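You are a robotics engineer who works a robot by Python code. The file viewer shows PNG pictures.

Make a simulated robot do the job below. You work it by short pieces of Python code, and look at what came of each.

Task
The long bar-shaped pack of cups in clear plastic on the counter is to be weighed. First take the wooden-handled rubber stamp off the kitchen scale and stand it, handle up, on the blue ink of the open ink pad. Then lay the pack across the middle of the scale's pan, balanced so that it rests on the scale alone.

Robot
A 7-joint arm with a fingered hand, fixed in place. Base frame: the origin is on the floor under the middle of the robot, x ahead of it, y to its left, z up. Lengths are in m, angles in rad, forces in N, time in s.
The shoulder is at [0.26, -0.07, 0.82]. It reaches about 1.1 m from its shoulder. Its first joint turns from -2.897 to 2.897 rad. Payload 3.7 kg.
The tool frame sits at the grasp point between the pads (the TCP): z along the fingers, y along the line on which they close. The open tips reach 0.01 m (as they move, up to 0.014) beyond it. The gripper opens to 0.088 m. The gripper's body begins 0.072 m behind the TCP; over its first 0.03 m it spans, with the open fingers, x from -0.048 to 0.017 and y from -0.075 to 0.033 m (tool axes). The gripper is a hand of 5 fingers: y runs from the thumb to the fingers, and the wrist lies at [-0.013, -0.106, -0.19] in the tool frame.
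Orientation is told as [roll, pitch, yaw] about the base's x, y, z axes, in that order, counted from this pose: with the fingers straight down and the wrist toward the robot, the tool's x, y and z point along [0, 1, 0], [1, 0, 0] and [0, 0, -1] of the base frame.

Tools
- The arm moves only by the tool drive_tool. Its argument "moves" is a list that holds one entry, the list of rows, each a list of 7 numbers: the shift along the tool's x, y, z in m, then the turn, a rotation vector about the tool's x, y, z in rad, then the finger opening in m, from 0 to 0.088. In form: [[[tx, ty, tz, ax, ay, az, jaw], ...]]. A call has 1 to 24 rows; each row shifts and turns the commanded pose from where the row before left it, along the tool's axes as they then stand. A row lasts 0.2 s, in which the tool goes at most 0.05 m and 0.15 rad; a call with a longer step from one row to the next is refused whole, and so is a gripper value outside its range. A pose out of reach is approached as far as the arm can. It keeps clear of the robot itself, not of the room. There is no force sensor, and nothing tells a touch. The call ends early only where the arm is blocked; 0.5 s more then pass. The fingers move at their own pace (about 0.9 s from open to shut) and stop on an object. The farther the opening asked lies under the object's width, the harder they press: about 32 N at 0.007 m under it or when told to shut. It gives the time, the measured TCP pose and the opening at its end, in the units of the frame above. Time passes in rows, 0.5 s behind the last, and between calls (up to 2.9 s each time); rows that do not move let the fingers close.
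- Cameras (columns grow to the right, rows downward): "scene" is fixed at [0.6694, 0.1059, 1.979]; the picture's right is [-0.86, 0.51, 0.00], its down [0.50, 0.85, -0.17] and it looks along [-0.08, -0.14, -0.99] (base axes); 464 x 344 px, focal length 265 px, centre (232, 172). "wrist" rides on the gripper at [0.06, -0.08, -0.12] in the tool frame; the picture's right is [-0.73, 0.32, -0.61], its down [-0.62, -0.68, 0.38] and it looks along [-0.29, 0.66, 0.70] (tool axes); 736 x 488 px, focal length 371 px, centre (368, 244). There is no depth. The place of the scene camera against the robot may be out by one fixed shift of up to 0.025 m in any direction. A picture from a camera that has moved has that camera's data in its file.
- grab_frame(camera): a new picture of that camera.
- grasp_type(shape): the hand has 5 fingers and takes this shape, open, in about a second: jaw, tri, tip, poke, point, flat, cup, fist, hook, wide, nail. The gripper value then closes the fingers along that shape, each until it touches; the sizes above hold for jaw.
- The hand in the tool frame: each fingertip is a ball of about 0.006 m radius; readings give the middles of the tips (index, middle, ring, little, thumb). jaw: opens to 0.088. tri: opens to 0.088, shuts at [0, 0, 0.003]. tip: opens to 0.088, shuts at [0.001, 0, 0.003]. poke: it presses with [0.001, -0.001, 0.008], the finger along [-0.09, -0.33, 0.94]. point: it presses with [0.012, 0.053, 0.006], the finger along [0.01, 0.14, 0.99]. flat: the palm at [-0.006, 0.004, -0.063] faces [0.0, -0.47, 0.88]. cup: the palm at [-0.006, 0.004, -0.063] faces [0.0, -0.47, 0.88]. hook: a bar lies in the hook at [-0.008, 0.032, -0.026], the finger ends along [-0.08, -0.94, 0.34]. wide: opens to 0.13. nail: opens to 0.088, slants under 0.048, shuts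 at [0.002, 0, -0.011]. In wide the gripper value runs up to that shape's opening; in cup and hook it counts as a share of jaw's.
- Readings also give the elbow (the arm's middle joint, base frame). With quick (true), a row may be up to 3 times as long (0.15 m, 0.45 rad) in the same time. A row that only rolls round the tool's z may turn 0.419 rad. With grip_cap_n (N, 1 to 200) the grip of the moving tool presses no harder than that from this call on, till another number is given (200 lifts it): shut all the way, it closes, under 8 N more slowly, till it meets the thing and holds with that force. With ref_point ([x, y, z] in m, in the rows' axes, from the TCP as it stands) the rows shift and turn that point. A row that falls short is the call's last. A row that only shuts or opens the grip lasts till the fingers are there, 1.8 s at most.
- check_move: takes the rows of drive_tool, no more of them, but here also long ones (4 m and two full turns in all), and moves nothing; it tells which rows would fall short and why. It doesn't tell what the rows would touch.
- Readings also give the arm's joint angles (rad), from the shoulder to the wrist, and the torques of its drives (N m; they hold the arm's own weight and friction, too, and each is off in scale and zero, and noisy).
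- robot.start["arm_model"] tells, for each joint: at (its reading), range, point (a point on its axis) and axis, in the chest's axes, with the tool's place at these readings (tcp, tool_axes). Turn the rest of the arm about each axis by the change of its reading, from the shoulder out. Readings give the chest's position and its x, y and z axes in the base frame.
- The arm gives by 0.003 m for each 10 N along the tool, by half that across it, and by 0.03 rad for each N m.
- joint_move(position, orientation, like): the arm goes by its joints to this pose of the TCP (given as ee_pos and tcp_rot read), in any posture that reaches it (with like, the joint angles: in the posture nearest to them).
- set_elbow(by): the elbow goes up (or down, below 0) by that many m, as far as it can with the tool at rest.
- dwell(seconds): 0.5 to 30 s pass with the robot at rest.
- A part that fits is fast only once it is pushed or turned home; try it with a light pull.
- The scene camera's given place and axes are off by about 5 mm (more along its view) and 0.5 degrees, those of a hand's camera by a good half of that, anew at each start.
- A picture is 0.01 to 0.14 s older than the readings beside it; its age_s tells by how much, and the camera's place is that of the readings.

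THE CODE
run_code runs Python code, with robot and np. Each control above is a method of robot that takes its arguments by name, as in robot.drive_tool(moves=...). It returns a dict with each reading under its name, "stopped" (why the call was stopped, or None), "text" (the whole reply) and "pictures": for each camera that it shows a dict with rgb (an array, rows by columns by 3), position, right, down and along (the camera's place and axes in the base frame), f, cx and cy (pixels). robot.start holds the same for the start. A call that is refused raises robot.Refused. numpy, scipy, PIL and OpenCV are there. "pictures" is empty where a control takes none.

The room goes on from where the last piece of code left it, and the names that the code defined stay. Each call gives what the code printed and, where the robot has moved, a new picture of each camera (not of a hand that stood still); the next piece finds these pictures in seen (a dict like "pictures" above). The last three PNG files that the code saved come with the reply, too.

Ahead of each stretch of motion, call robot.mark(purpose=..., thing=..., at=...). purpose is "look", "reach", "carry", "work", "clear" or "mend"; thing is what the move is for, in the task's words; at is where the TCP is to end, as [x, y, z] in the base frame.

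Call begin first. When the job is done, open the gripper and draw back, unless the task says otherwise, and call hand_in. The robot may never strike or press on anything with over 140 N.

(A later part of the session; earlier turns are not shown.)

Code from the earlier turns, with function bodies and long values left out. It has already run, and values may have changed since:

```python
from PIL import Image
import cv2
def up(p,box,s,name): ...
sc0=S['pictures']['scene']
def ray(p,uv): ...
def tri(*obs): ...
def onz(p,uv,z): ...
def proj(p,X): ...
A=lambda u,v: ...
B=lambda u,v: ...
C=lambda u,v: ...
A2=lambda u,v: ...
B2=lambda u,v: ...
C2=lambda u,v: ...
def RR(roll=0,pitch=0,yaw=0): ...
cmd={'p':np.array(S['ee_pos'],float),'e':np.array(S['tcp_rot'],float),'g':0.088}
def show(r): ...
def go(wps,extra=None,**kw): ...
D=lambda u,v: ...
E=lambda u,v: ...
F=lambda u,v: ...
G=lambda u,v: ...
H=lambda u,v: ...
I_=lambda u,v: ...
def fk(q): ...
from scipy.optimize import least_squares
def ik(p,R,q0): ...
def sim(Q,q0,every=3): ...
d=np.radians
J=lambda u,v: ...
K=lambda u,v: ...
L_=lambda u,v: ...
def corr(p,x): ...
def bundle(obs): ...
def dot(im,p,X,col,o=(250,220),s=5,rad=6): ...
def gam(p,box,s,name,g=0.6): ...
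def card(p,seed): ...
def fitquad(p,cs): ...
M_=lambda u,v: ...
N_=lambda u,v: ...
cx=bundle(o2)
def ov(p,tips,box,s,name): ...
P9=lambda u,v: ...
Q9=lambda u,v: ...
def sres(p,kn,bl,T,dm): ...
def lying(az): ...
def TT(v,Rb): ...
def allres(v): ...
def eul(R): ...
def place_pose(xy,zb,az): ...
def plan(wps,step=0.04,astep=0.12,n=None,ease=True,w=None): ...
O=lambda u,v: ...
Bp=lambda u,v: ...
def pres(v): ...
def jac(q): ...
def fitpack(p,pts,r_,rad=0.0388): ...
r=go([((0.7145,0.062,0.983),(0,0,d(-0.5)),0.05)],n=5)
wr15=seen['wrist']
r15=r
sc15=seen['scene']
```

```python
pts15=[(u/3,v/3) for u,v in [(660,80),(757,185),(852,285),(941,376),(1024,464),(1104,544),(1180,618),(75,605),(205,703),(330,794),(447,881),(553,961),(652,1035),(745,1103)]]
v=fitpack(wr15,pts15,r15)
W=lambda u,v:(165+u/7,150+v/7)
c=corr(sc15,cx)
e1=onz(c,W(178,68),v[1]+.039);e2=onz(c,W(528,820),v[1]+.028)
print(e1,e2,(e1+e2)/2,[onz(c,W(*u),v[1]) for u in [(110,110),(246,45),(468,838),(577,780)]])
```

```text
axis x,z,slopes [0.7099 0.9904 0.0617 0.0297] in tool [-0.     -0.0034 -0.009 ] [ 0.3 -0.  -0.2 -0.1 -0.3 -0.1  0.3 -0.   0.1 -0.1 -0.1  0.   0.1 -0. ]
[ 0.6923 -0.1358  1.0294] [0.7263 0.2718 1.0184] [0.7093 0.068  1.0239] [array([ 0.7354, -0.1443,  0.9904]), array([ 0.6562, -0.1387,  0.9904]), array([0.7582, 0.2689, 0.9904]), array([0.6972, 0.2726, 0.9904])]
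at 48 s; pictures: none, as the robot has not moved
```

```python
robot.mark(purpose='carry',thing='pack of cups',at=[0.716,0.317,0.951])
e_=(d(-1.3),0,d(3.7))
r=go([((0.7155,0.20,0.988),(d(-.8),0,d(2)),0.05),((0.716,0.30,0.98),e_,0.05),((0.716,0.317,0.963),e_,0.05)],step=0.034)
```

```text
{'stopped': None, 'time': 50.7, 'ee_pos': [0.7157, 0.3188, 0.9661], 'tcp_rot': [-0.026, 0.004, 0.066], 'finger_gap': 0.0777, 'fingertips': [[0.0045, 0.0381, 0.0047], [-0.0095, 0.0382, 0.0038], [-0.0226, 0.038, 0.0002], [-0.0361, 0.0492, -0.0167], [-0.0042, -0.0518, 0.0]], 'joint angles': [1.253, -0.482, 1.707, 1.801, 0.218, 0.702, 0.412], 'joint torques': [-1.58, 14.49, -3.27, -6.3, 0.56, -0.26, 0.14], 'elbow': [0.2306, 0.1548, 1.231]}
cmd {'p': array([0.716, 0.317, 0.963]), 'e': array([-0.0227,  0.    ,  0.0646]), 'g': 0.05}
at 51 s; pictures: scene, wrist
```

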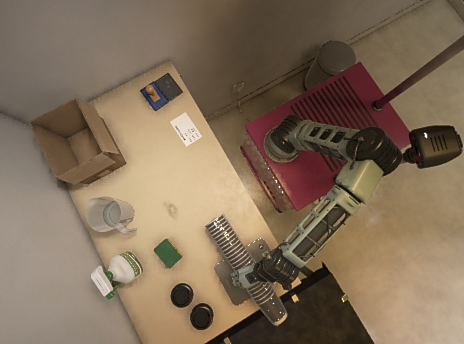

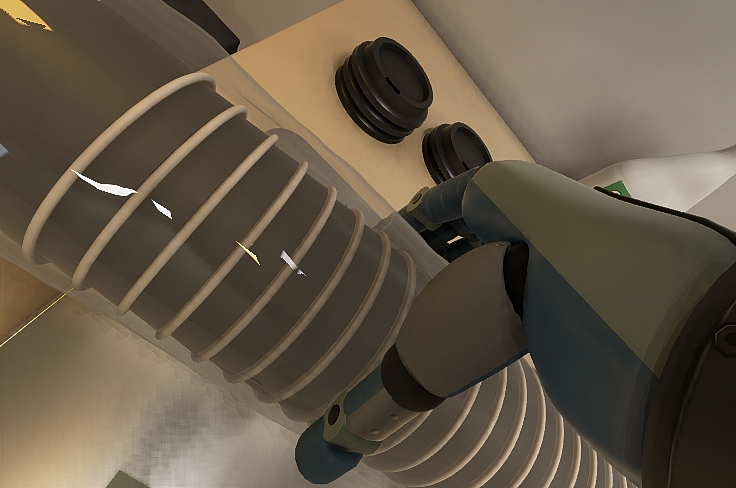

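```python
wr16=seen['wrist'];r16=r;sc16=seen['scene']
gam(wr16,(0,40,460,488),3,'b.png',0.65)
up(sc16,(190,205,320,335),8,'a.png')
print(jac(r['joint angles'])[:3])
```

```text
[[ 0.3885  0.0458 -0.2795 -0.1327 -0.0557 -0.165   0.0081]
 [-0.4551 -0.1393  0.4245 -0.3292  0.1463 -0.1     0.0304]
 [ 0.0002  0.2268 -0.2568 -0.4505 -0.0197 -0.0982  0.0068]]
at 51 s; pictures: b.png, a.png
```

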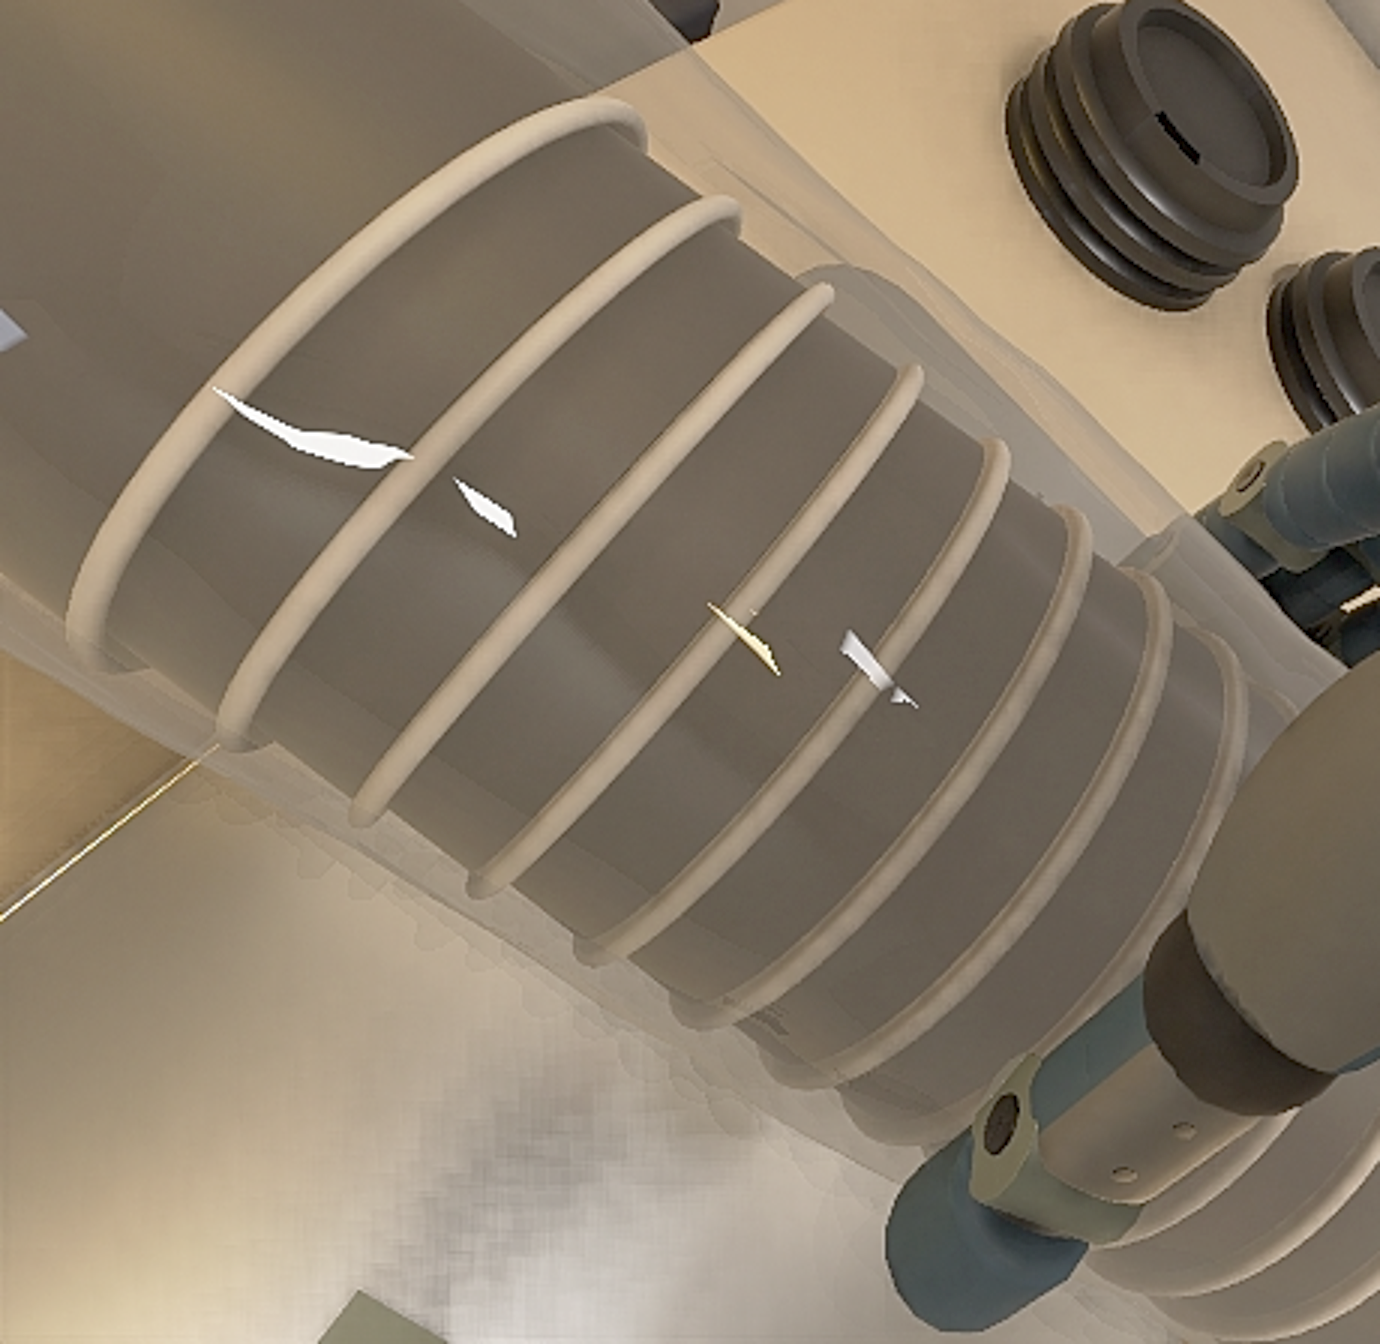

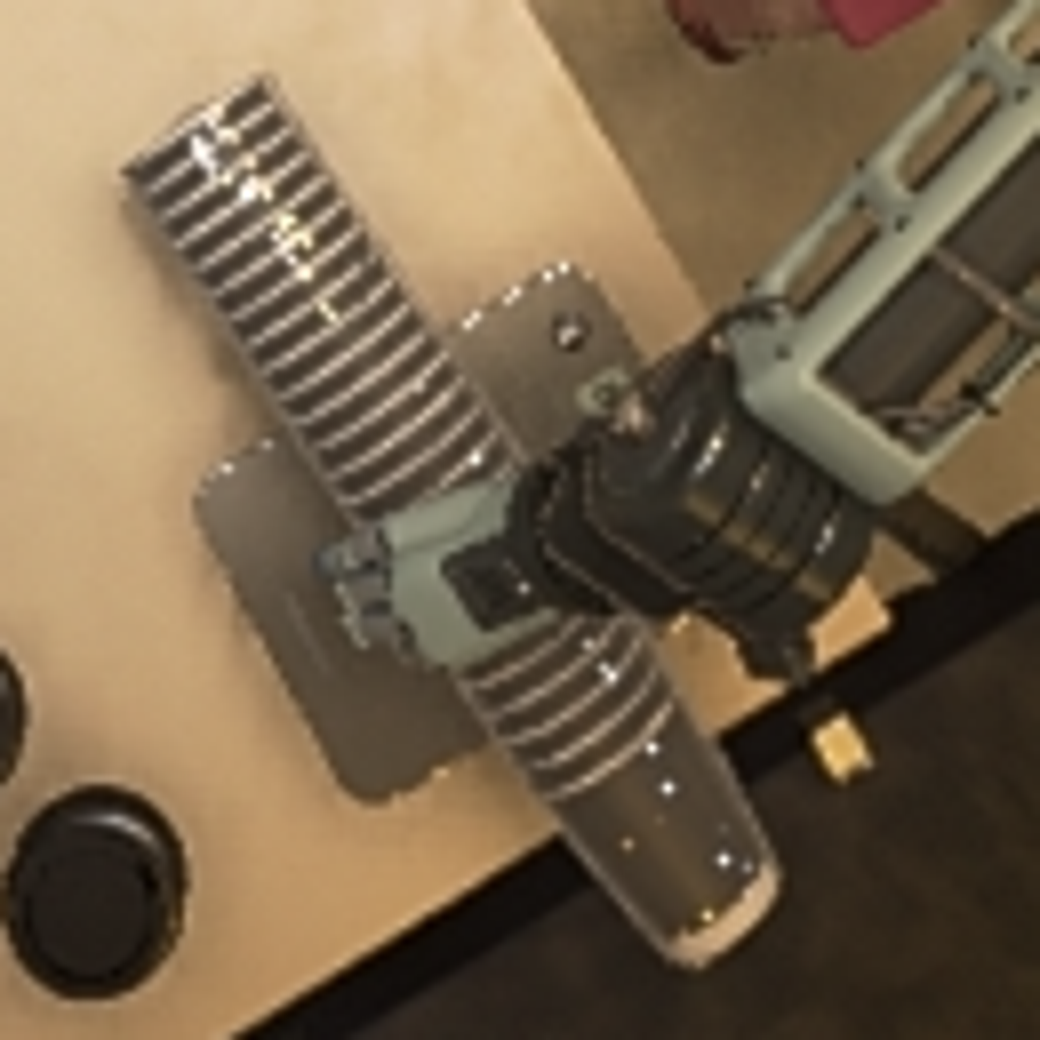

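```python
pts16=[(u/3,40+v/3) for u,v in [(632,108),(734,202),(830,287),(919,368),(1001,443),(1080,512),(1153,580),(88,667),(226,746),(355,824),(475,895),(586,962),(690,1022),(785,1082)]]
v=fitpack(wr16,pts16,r16)
X8=lambda u,v:(190+u/8,205+v/8)
c=corr(sc16,cx)
e=[onz(c,X8(*u),v[1]) for u in [(124,178),(266,74),(675,965),(782,885)]]
print(e,(e[0]+e[1])/2,(e[2]+e[3])/2,np.mean(e,0))
print('T',onz(c,X8(568,332),.9195))
```

```text
axis x,z,slopes [ 0.7102  0.9649 -0.092   0.0123] in tool [ 0.0004 -0.0055  0.0012] [ 0.1 -0.1  0.  -0.  -0.1  0.1 -0.1  0.1 -0.1 -0.  -0.1  0.  -0.1  0.2]
[array([0.7687, 0.0962, 0.9649]), array([0.6891, 0.0884, 0.9649]), array([0.7272, 0.507 , 0.9649]), array([0.6701, 0.5033, 0.9649])] [0.7289 0.0923 0.9649] [0.6987 0.5051 0.9649] [0.7138 0.2987 0.9649]
T [0.6273 0.2641 0.9195]
at 51 s; pictures: none, as the robot has not moved
```

```python
robot.mark(purpose='carry',thing='pack of cups',at=[0.717,0.337,0.966])
e2_=(d(-1.5),0,d(-0.3))
r=go([((0.716,0.318,0.972),e_,0.05),((0.7165,0.327,0.9745),(d(-1.4),0,d(1.7)),0.05),((0.717,0.335,0.972),e2_,0.05),((0.717,0.336,0.9645),e2_,0.05)],step=0.008,astep=0.03)
```

```text
{'stopped': None, 'time': 52.5, 'ee_pos': [0.7158, 0.3364, 0.9665], 'tcp_rot': [-0.028, 0.003, -0.006], 'finger_gap': 0.0717, 'fingertips': [[0.0049, 0.0387, 0.003], [-0.0085, 0.0389, 0.0037], [-0.0232, 0.0409, -0.0002], [-0.0363, 0.0498, -0.0185], [-0.0038, -0.0494, 0.0013]], 'joint angles': [1.272, -0.548, 1.707, 1.751, 0.244, 0.759, 0.48], 'joint torques': [0.12, 16.56, -4.85, -6.24, 0.07, 0.21, -0.09], 'elbow': [0.2286, 0.1808, 1.2158]}
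cmd {'p': array([0.717 , 0.336 , 0.9645]), 'e': array([-0.0262,  0.    , -0.0052]), 'g': 0.05}
at 53 s; pictures: scene, wrist
```

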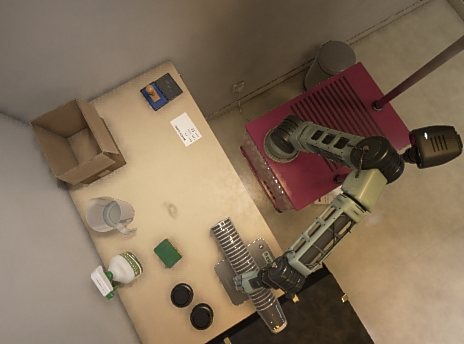

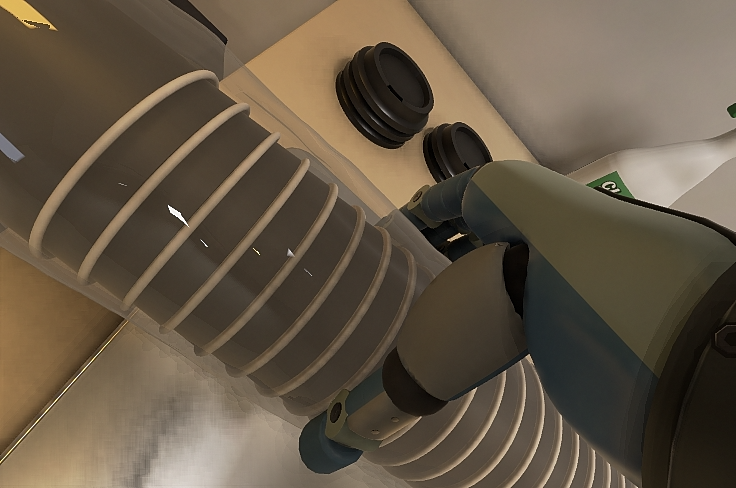

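```python
wr17=seen['wrist'];r17=r;sc17=seen['scene']
up(sc17,(190,205,320,340),8,'a.png')
pts17=[(213,73),(247,105),(279,134),(309,160),(336,185),(363,209),(387,232),(36,260),(80,284),(123,309),(162,332),(198,355),(232,374)]
v=fitpack(wr17,pts17,r17)
```

```text
axis x,z,slopes [ 0.7132  0.9642 -0.0354  0.023 ] in tool [ 0.     -0.0026  0.0023] [ 0.1 -0.2 -0.2  0.2  0.   0.2 -0.2  0.3 -0.1 -0.2 -0.2  0.3  0. ]
at 53 s; pictures: a.png
```

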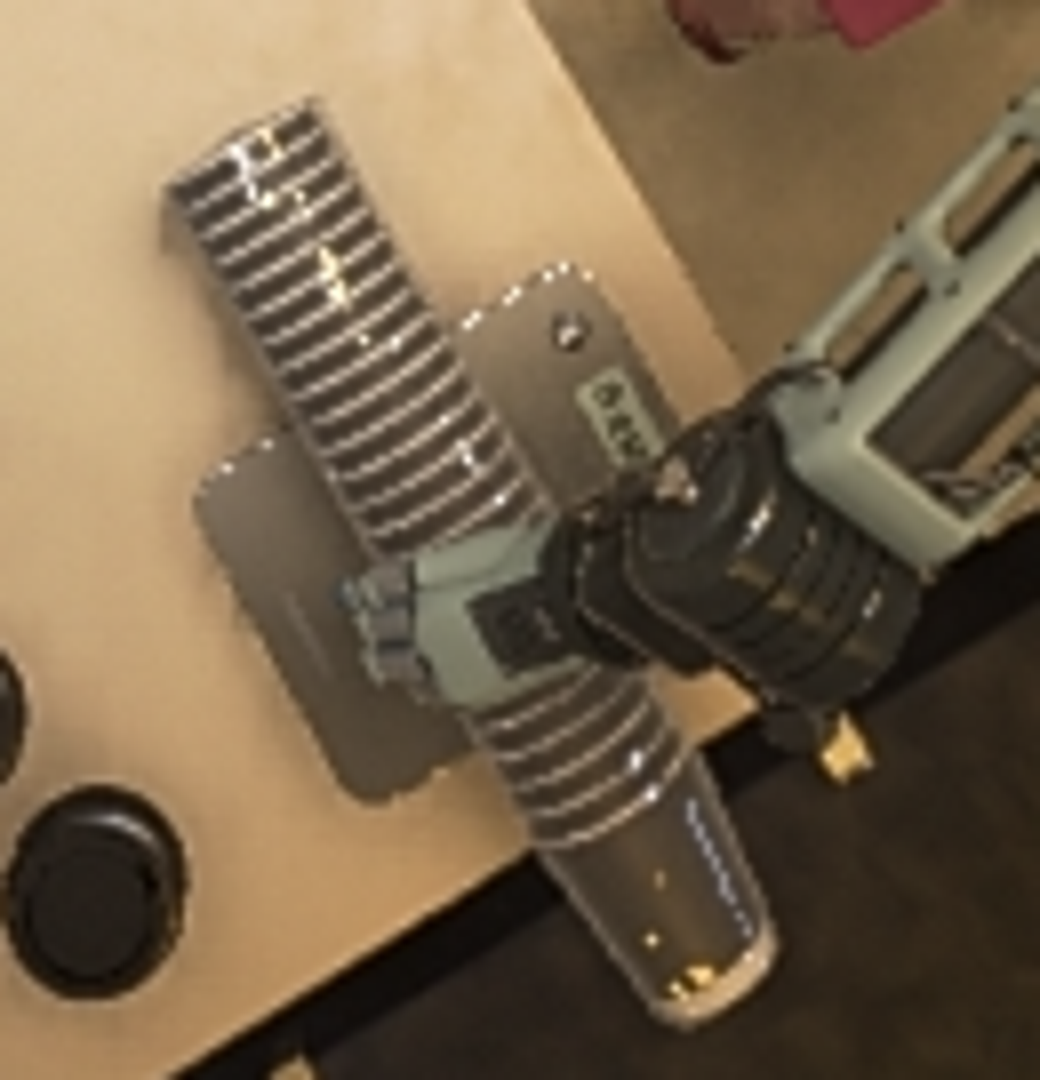

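```python
c=corr(sc17,cx);e=[onz(c,X8(*u),.963) for u in [(163,190),(318,95),(665,1025),(778,950)]];print(np.mean(e,0))
robot.mark(purpose='clear',thing='pack of cups',at=[0.66,0.28,1.13])
dn=RR(*cmd['e']).T@np.array([0,0,0.0015])
rows=[[*map(float,dn),0,0,0,0.05]]+[[0,0,0,0,0,0,g] for g in (0.075,0.083,0.09,0.098,0.106,0.112)]
r=robot.drive_tool(moves=[rows]);cmd['p']=cmd['p']+[0,0,0.0015];cmd['g']=0.112;show(r)
wr18=robot.grab_frame(camera='wrist')['pictures']['wrist']
up(wr18,(0,0,736,488),1,'a.png')
```

```text
[0.7147 0.3175 0.963 ]
{'stopped': None, 'time': 64.4, 'ee_pos': [0.7164, 0.3368, 0.9638], 'tcp_rot': [-0.028, 0.002, -0.005], 'finger_gap': 0.1061, 'fingertips': [[0.0044, 0.0612, -0.0028], [-0.0087, 0.0622, -0.0035], [-0.0228, 0.0623, -0.0065], [-0.0363, 0.0598, -0.025], [-0.0006, -0.0617, -0.0051]], 'joint angles': [1.271, -0.55, 1.709, 1.758, 0.244, 0.75, 0.478], 'joint torques': [0.07, 19.33, -7.01, -9.07, -0.18, -0.54, -0.02], 'elbow': [0.227, 0.18, 1.2166]}
at 64 s; pictures: scene, wrist, a.png
```

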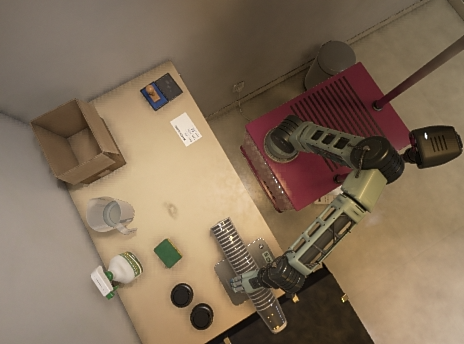

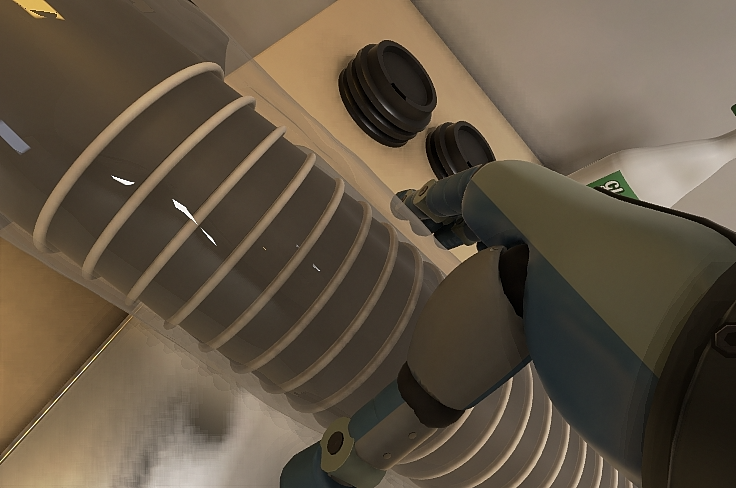

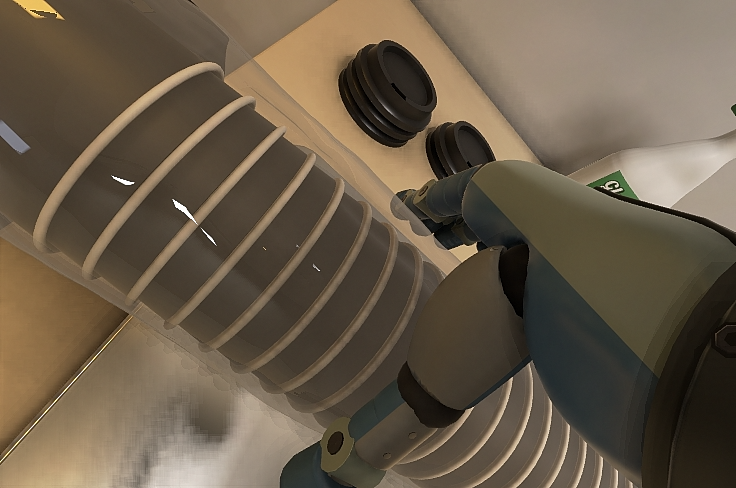

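```python
robot.mark(purpose='clear',thing='pack of cups',at=[0.56,0.29,1.14])
cmd['g']=0.12
r=go([((0.717,0.336,1.0),e2_,0.122),((0.712,0.335,1.06),(0,0,0.03),0.122),((0.56,0.29,1.14),(0,0,0.3),0.122)],step=0.036)
```

```text
{'stopped': None, 'time': 66.8, 'ee_pos': [0.5579, 0.2899, 1.1401], 'tcp_rot': [0.001, -0.003, 0.299], 'finger_gap': 0.1218, 'fingertips': [[0.0049, 0.0667, -0.0092], [-0.0094, 0.0672, -0.0081], [-0.0231, 0.0672, -0.0103], [-0.0367, 0.0629, -0.028], [-0.0001, -0.0668, -0.0088]], 'joint angles': [0.405, -0.433, 0.942, 1.74, 0.192, 1.03, 0.26], 'joint torques': [0.39, 6.71, -4.53, -10.1, -0.16, -0.54, 0.0], 'elbow': [0.1123, 0.0303, 1.2544]}
cmd {'p': array([0.56, 0.29, 1.14]), 'e': array([0. , 0. , 0.3]), 'g': 0.122}
at 67 s; pictures: scene, wrist
```

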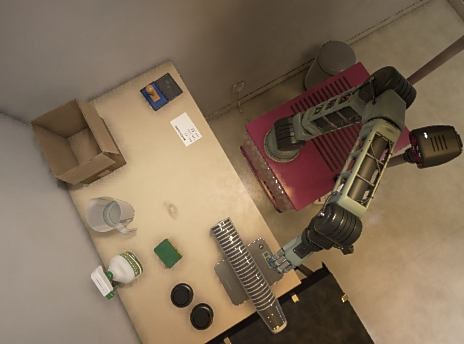

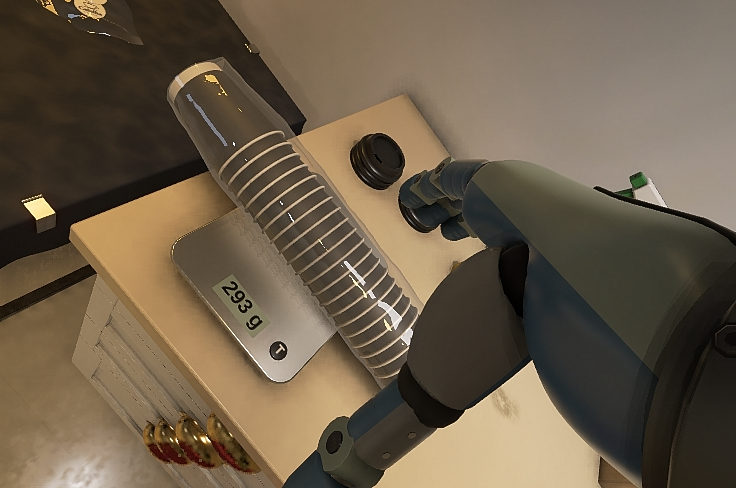

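```python
wr19=seen['wrist'];sc19=seen['scene']
robot.dwell(seconds=2)
wr20=robot.grab_frame(camera='wrist')['pictures']['wrist'];sc20=robot.grab_frame(camera='scene')['pictures']['scene']
g=lambda p:cv2.cvtColor(p['rgb'],cv2.COLOR_RGB2GRAY).astype(np.float32)[100:330,200:400]
print('shift px',cv2.phaseCorrelate(g(wr19),g(wr20)))
up(wr20,(140,40,440,410),3,'a.png')
Image.fromarray(np.hstack([sc0['rgb'][50:344,20:310],sc20['rgb'][50:344,20:310]])).resize((1740,882),Image.BICUBIC).save('b.png')
up(sc20,(130,65,220,155),8,'c.png')
c=corr(wr20,cx);cS=corr(sc20,cx)
L3=[(c,u) for u in [(221,177),(262,228),(318,296),(382,378),(283,133),(326,185),(380,256),(412,301)]]+[(cS,X8(*u)) for u in [(172,190),(350,505),(537,845),(315,103),(500,425),(690,745)]]
def f(v):
    a=np.array([v[0],.317,v[1]]);ax=np.array([v[2],1,v[3]]);ax/=np.linalg.norm(ax);out=[]
    for p,uv in L3:
        o,dd=ray(p,uv);n=np.cross(dd,ax);n/=np.linalg.norm(n);out.append(abs((o-a)@n)-.0388)
    return np.array(out)
s=least_squares(f,[.714,.962,0,0],x_scale=.01);print(s.x,np.round(s.fun*1000,1))
```

```text
shift px ((0.3051895960173283, -0.3815718782227435), 0.9779905093510946)
[ 0.7142  0.9651 -0.0007 -0.0183] [ 0.1 -0.3 -1.8 -0.8 -1.2  1.   0.3 -2.1 -1.2 -1.2  0.7 -0.7 -1.1  0.9]
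at 69 s; pictures: scene, wrist, a.png, b.png, c.png
```

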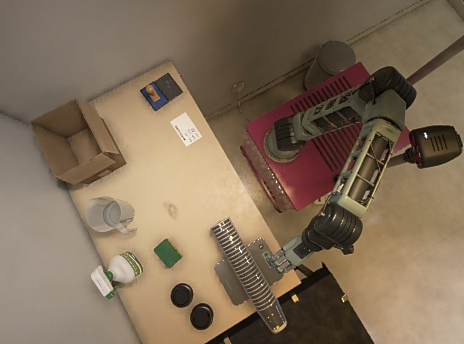

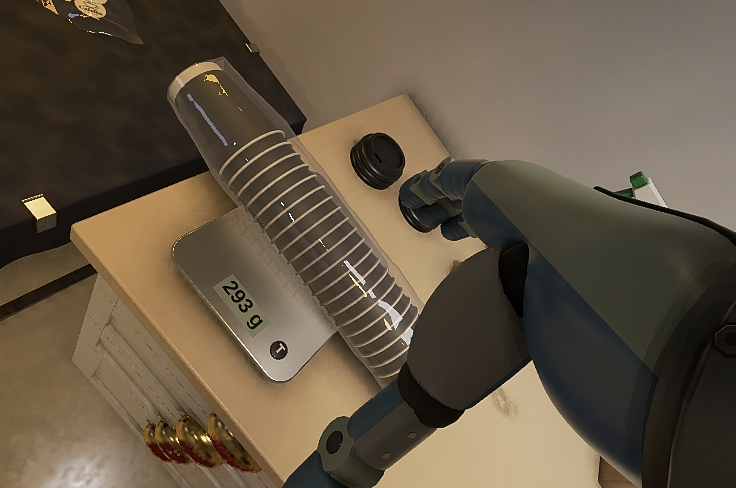

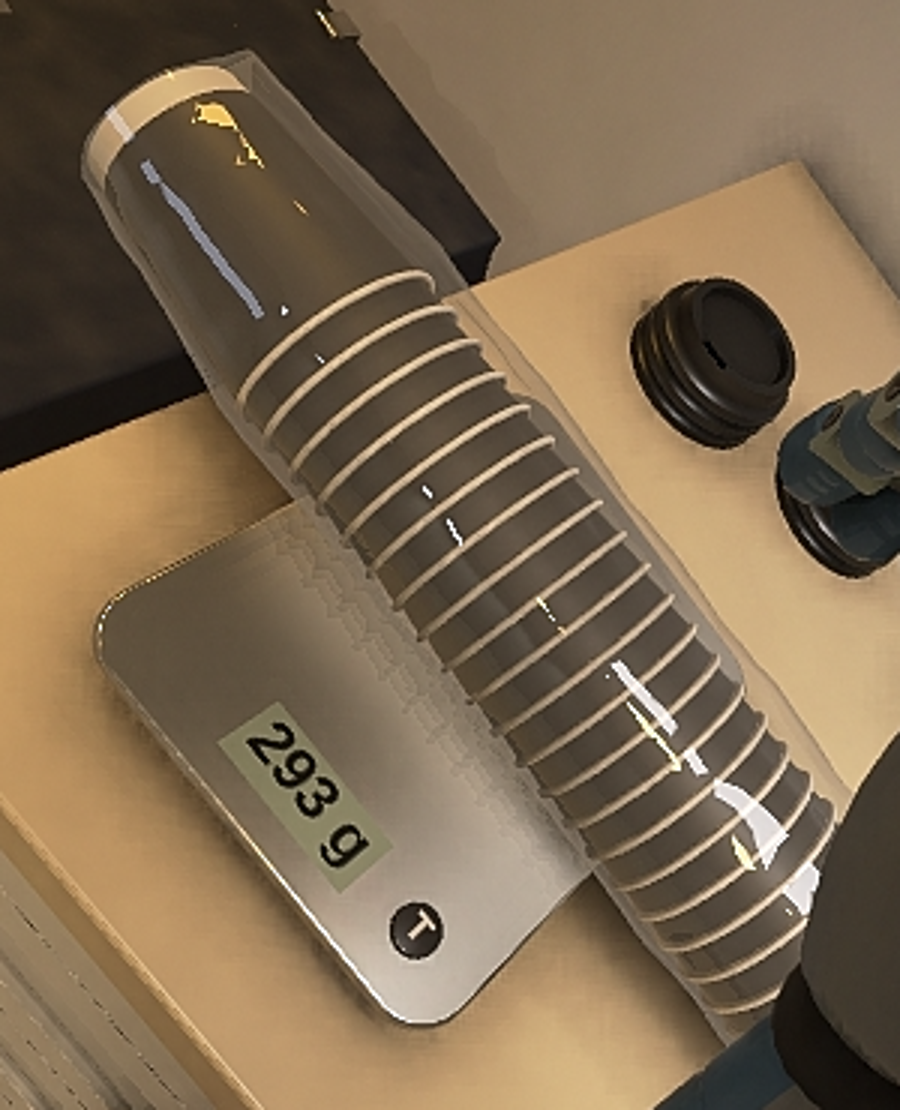

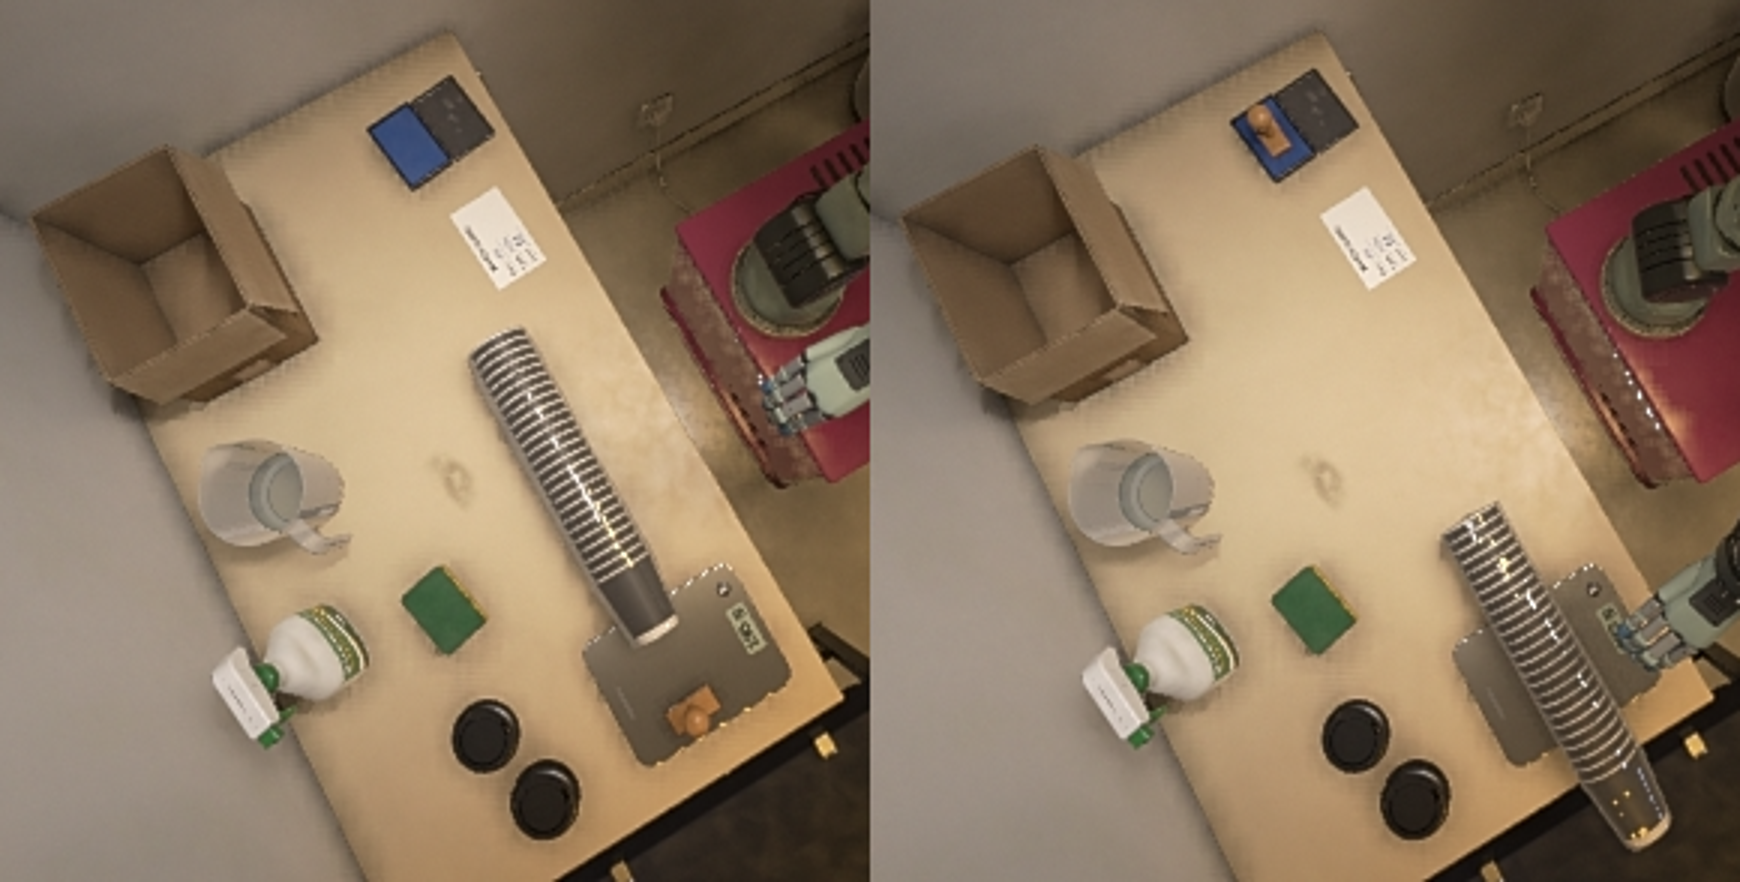

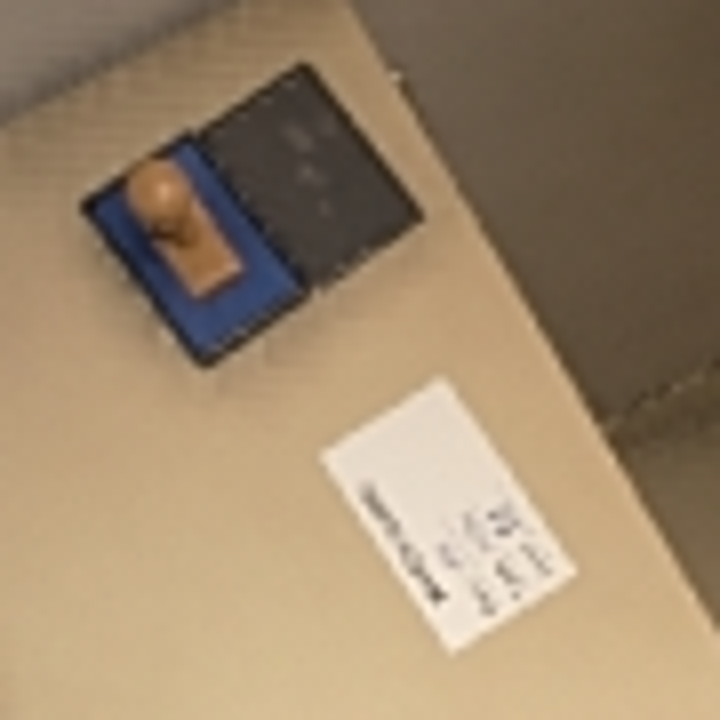

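Request:
hand_in()

```text
Handed in.
```

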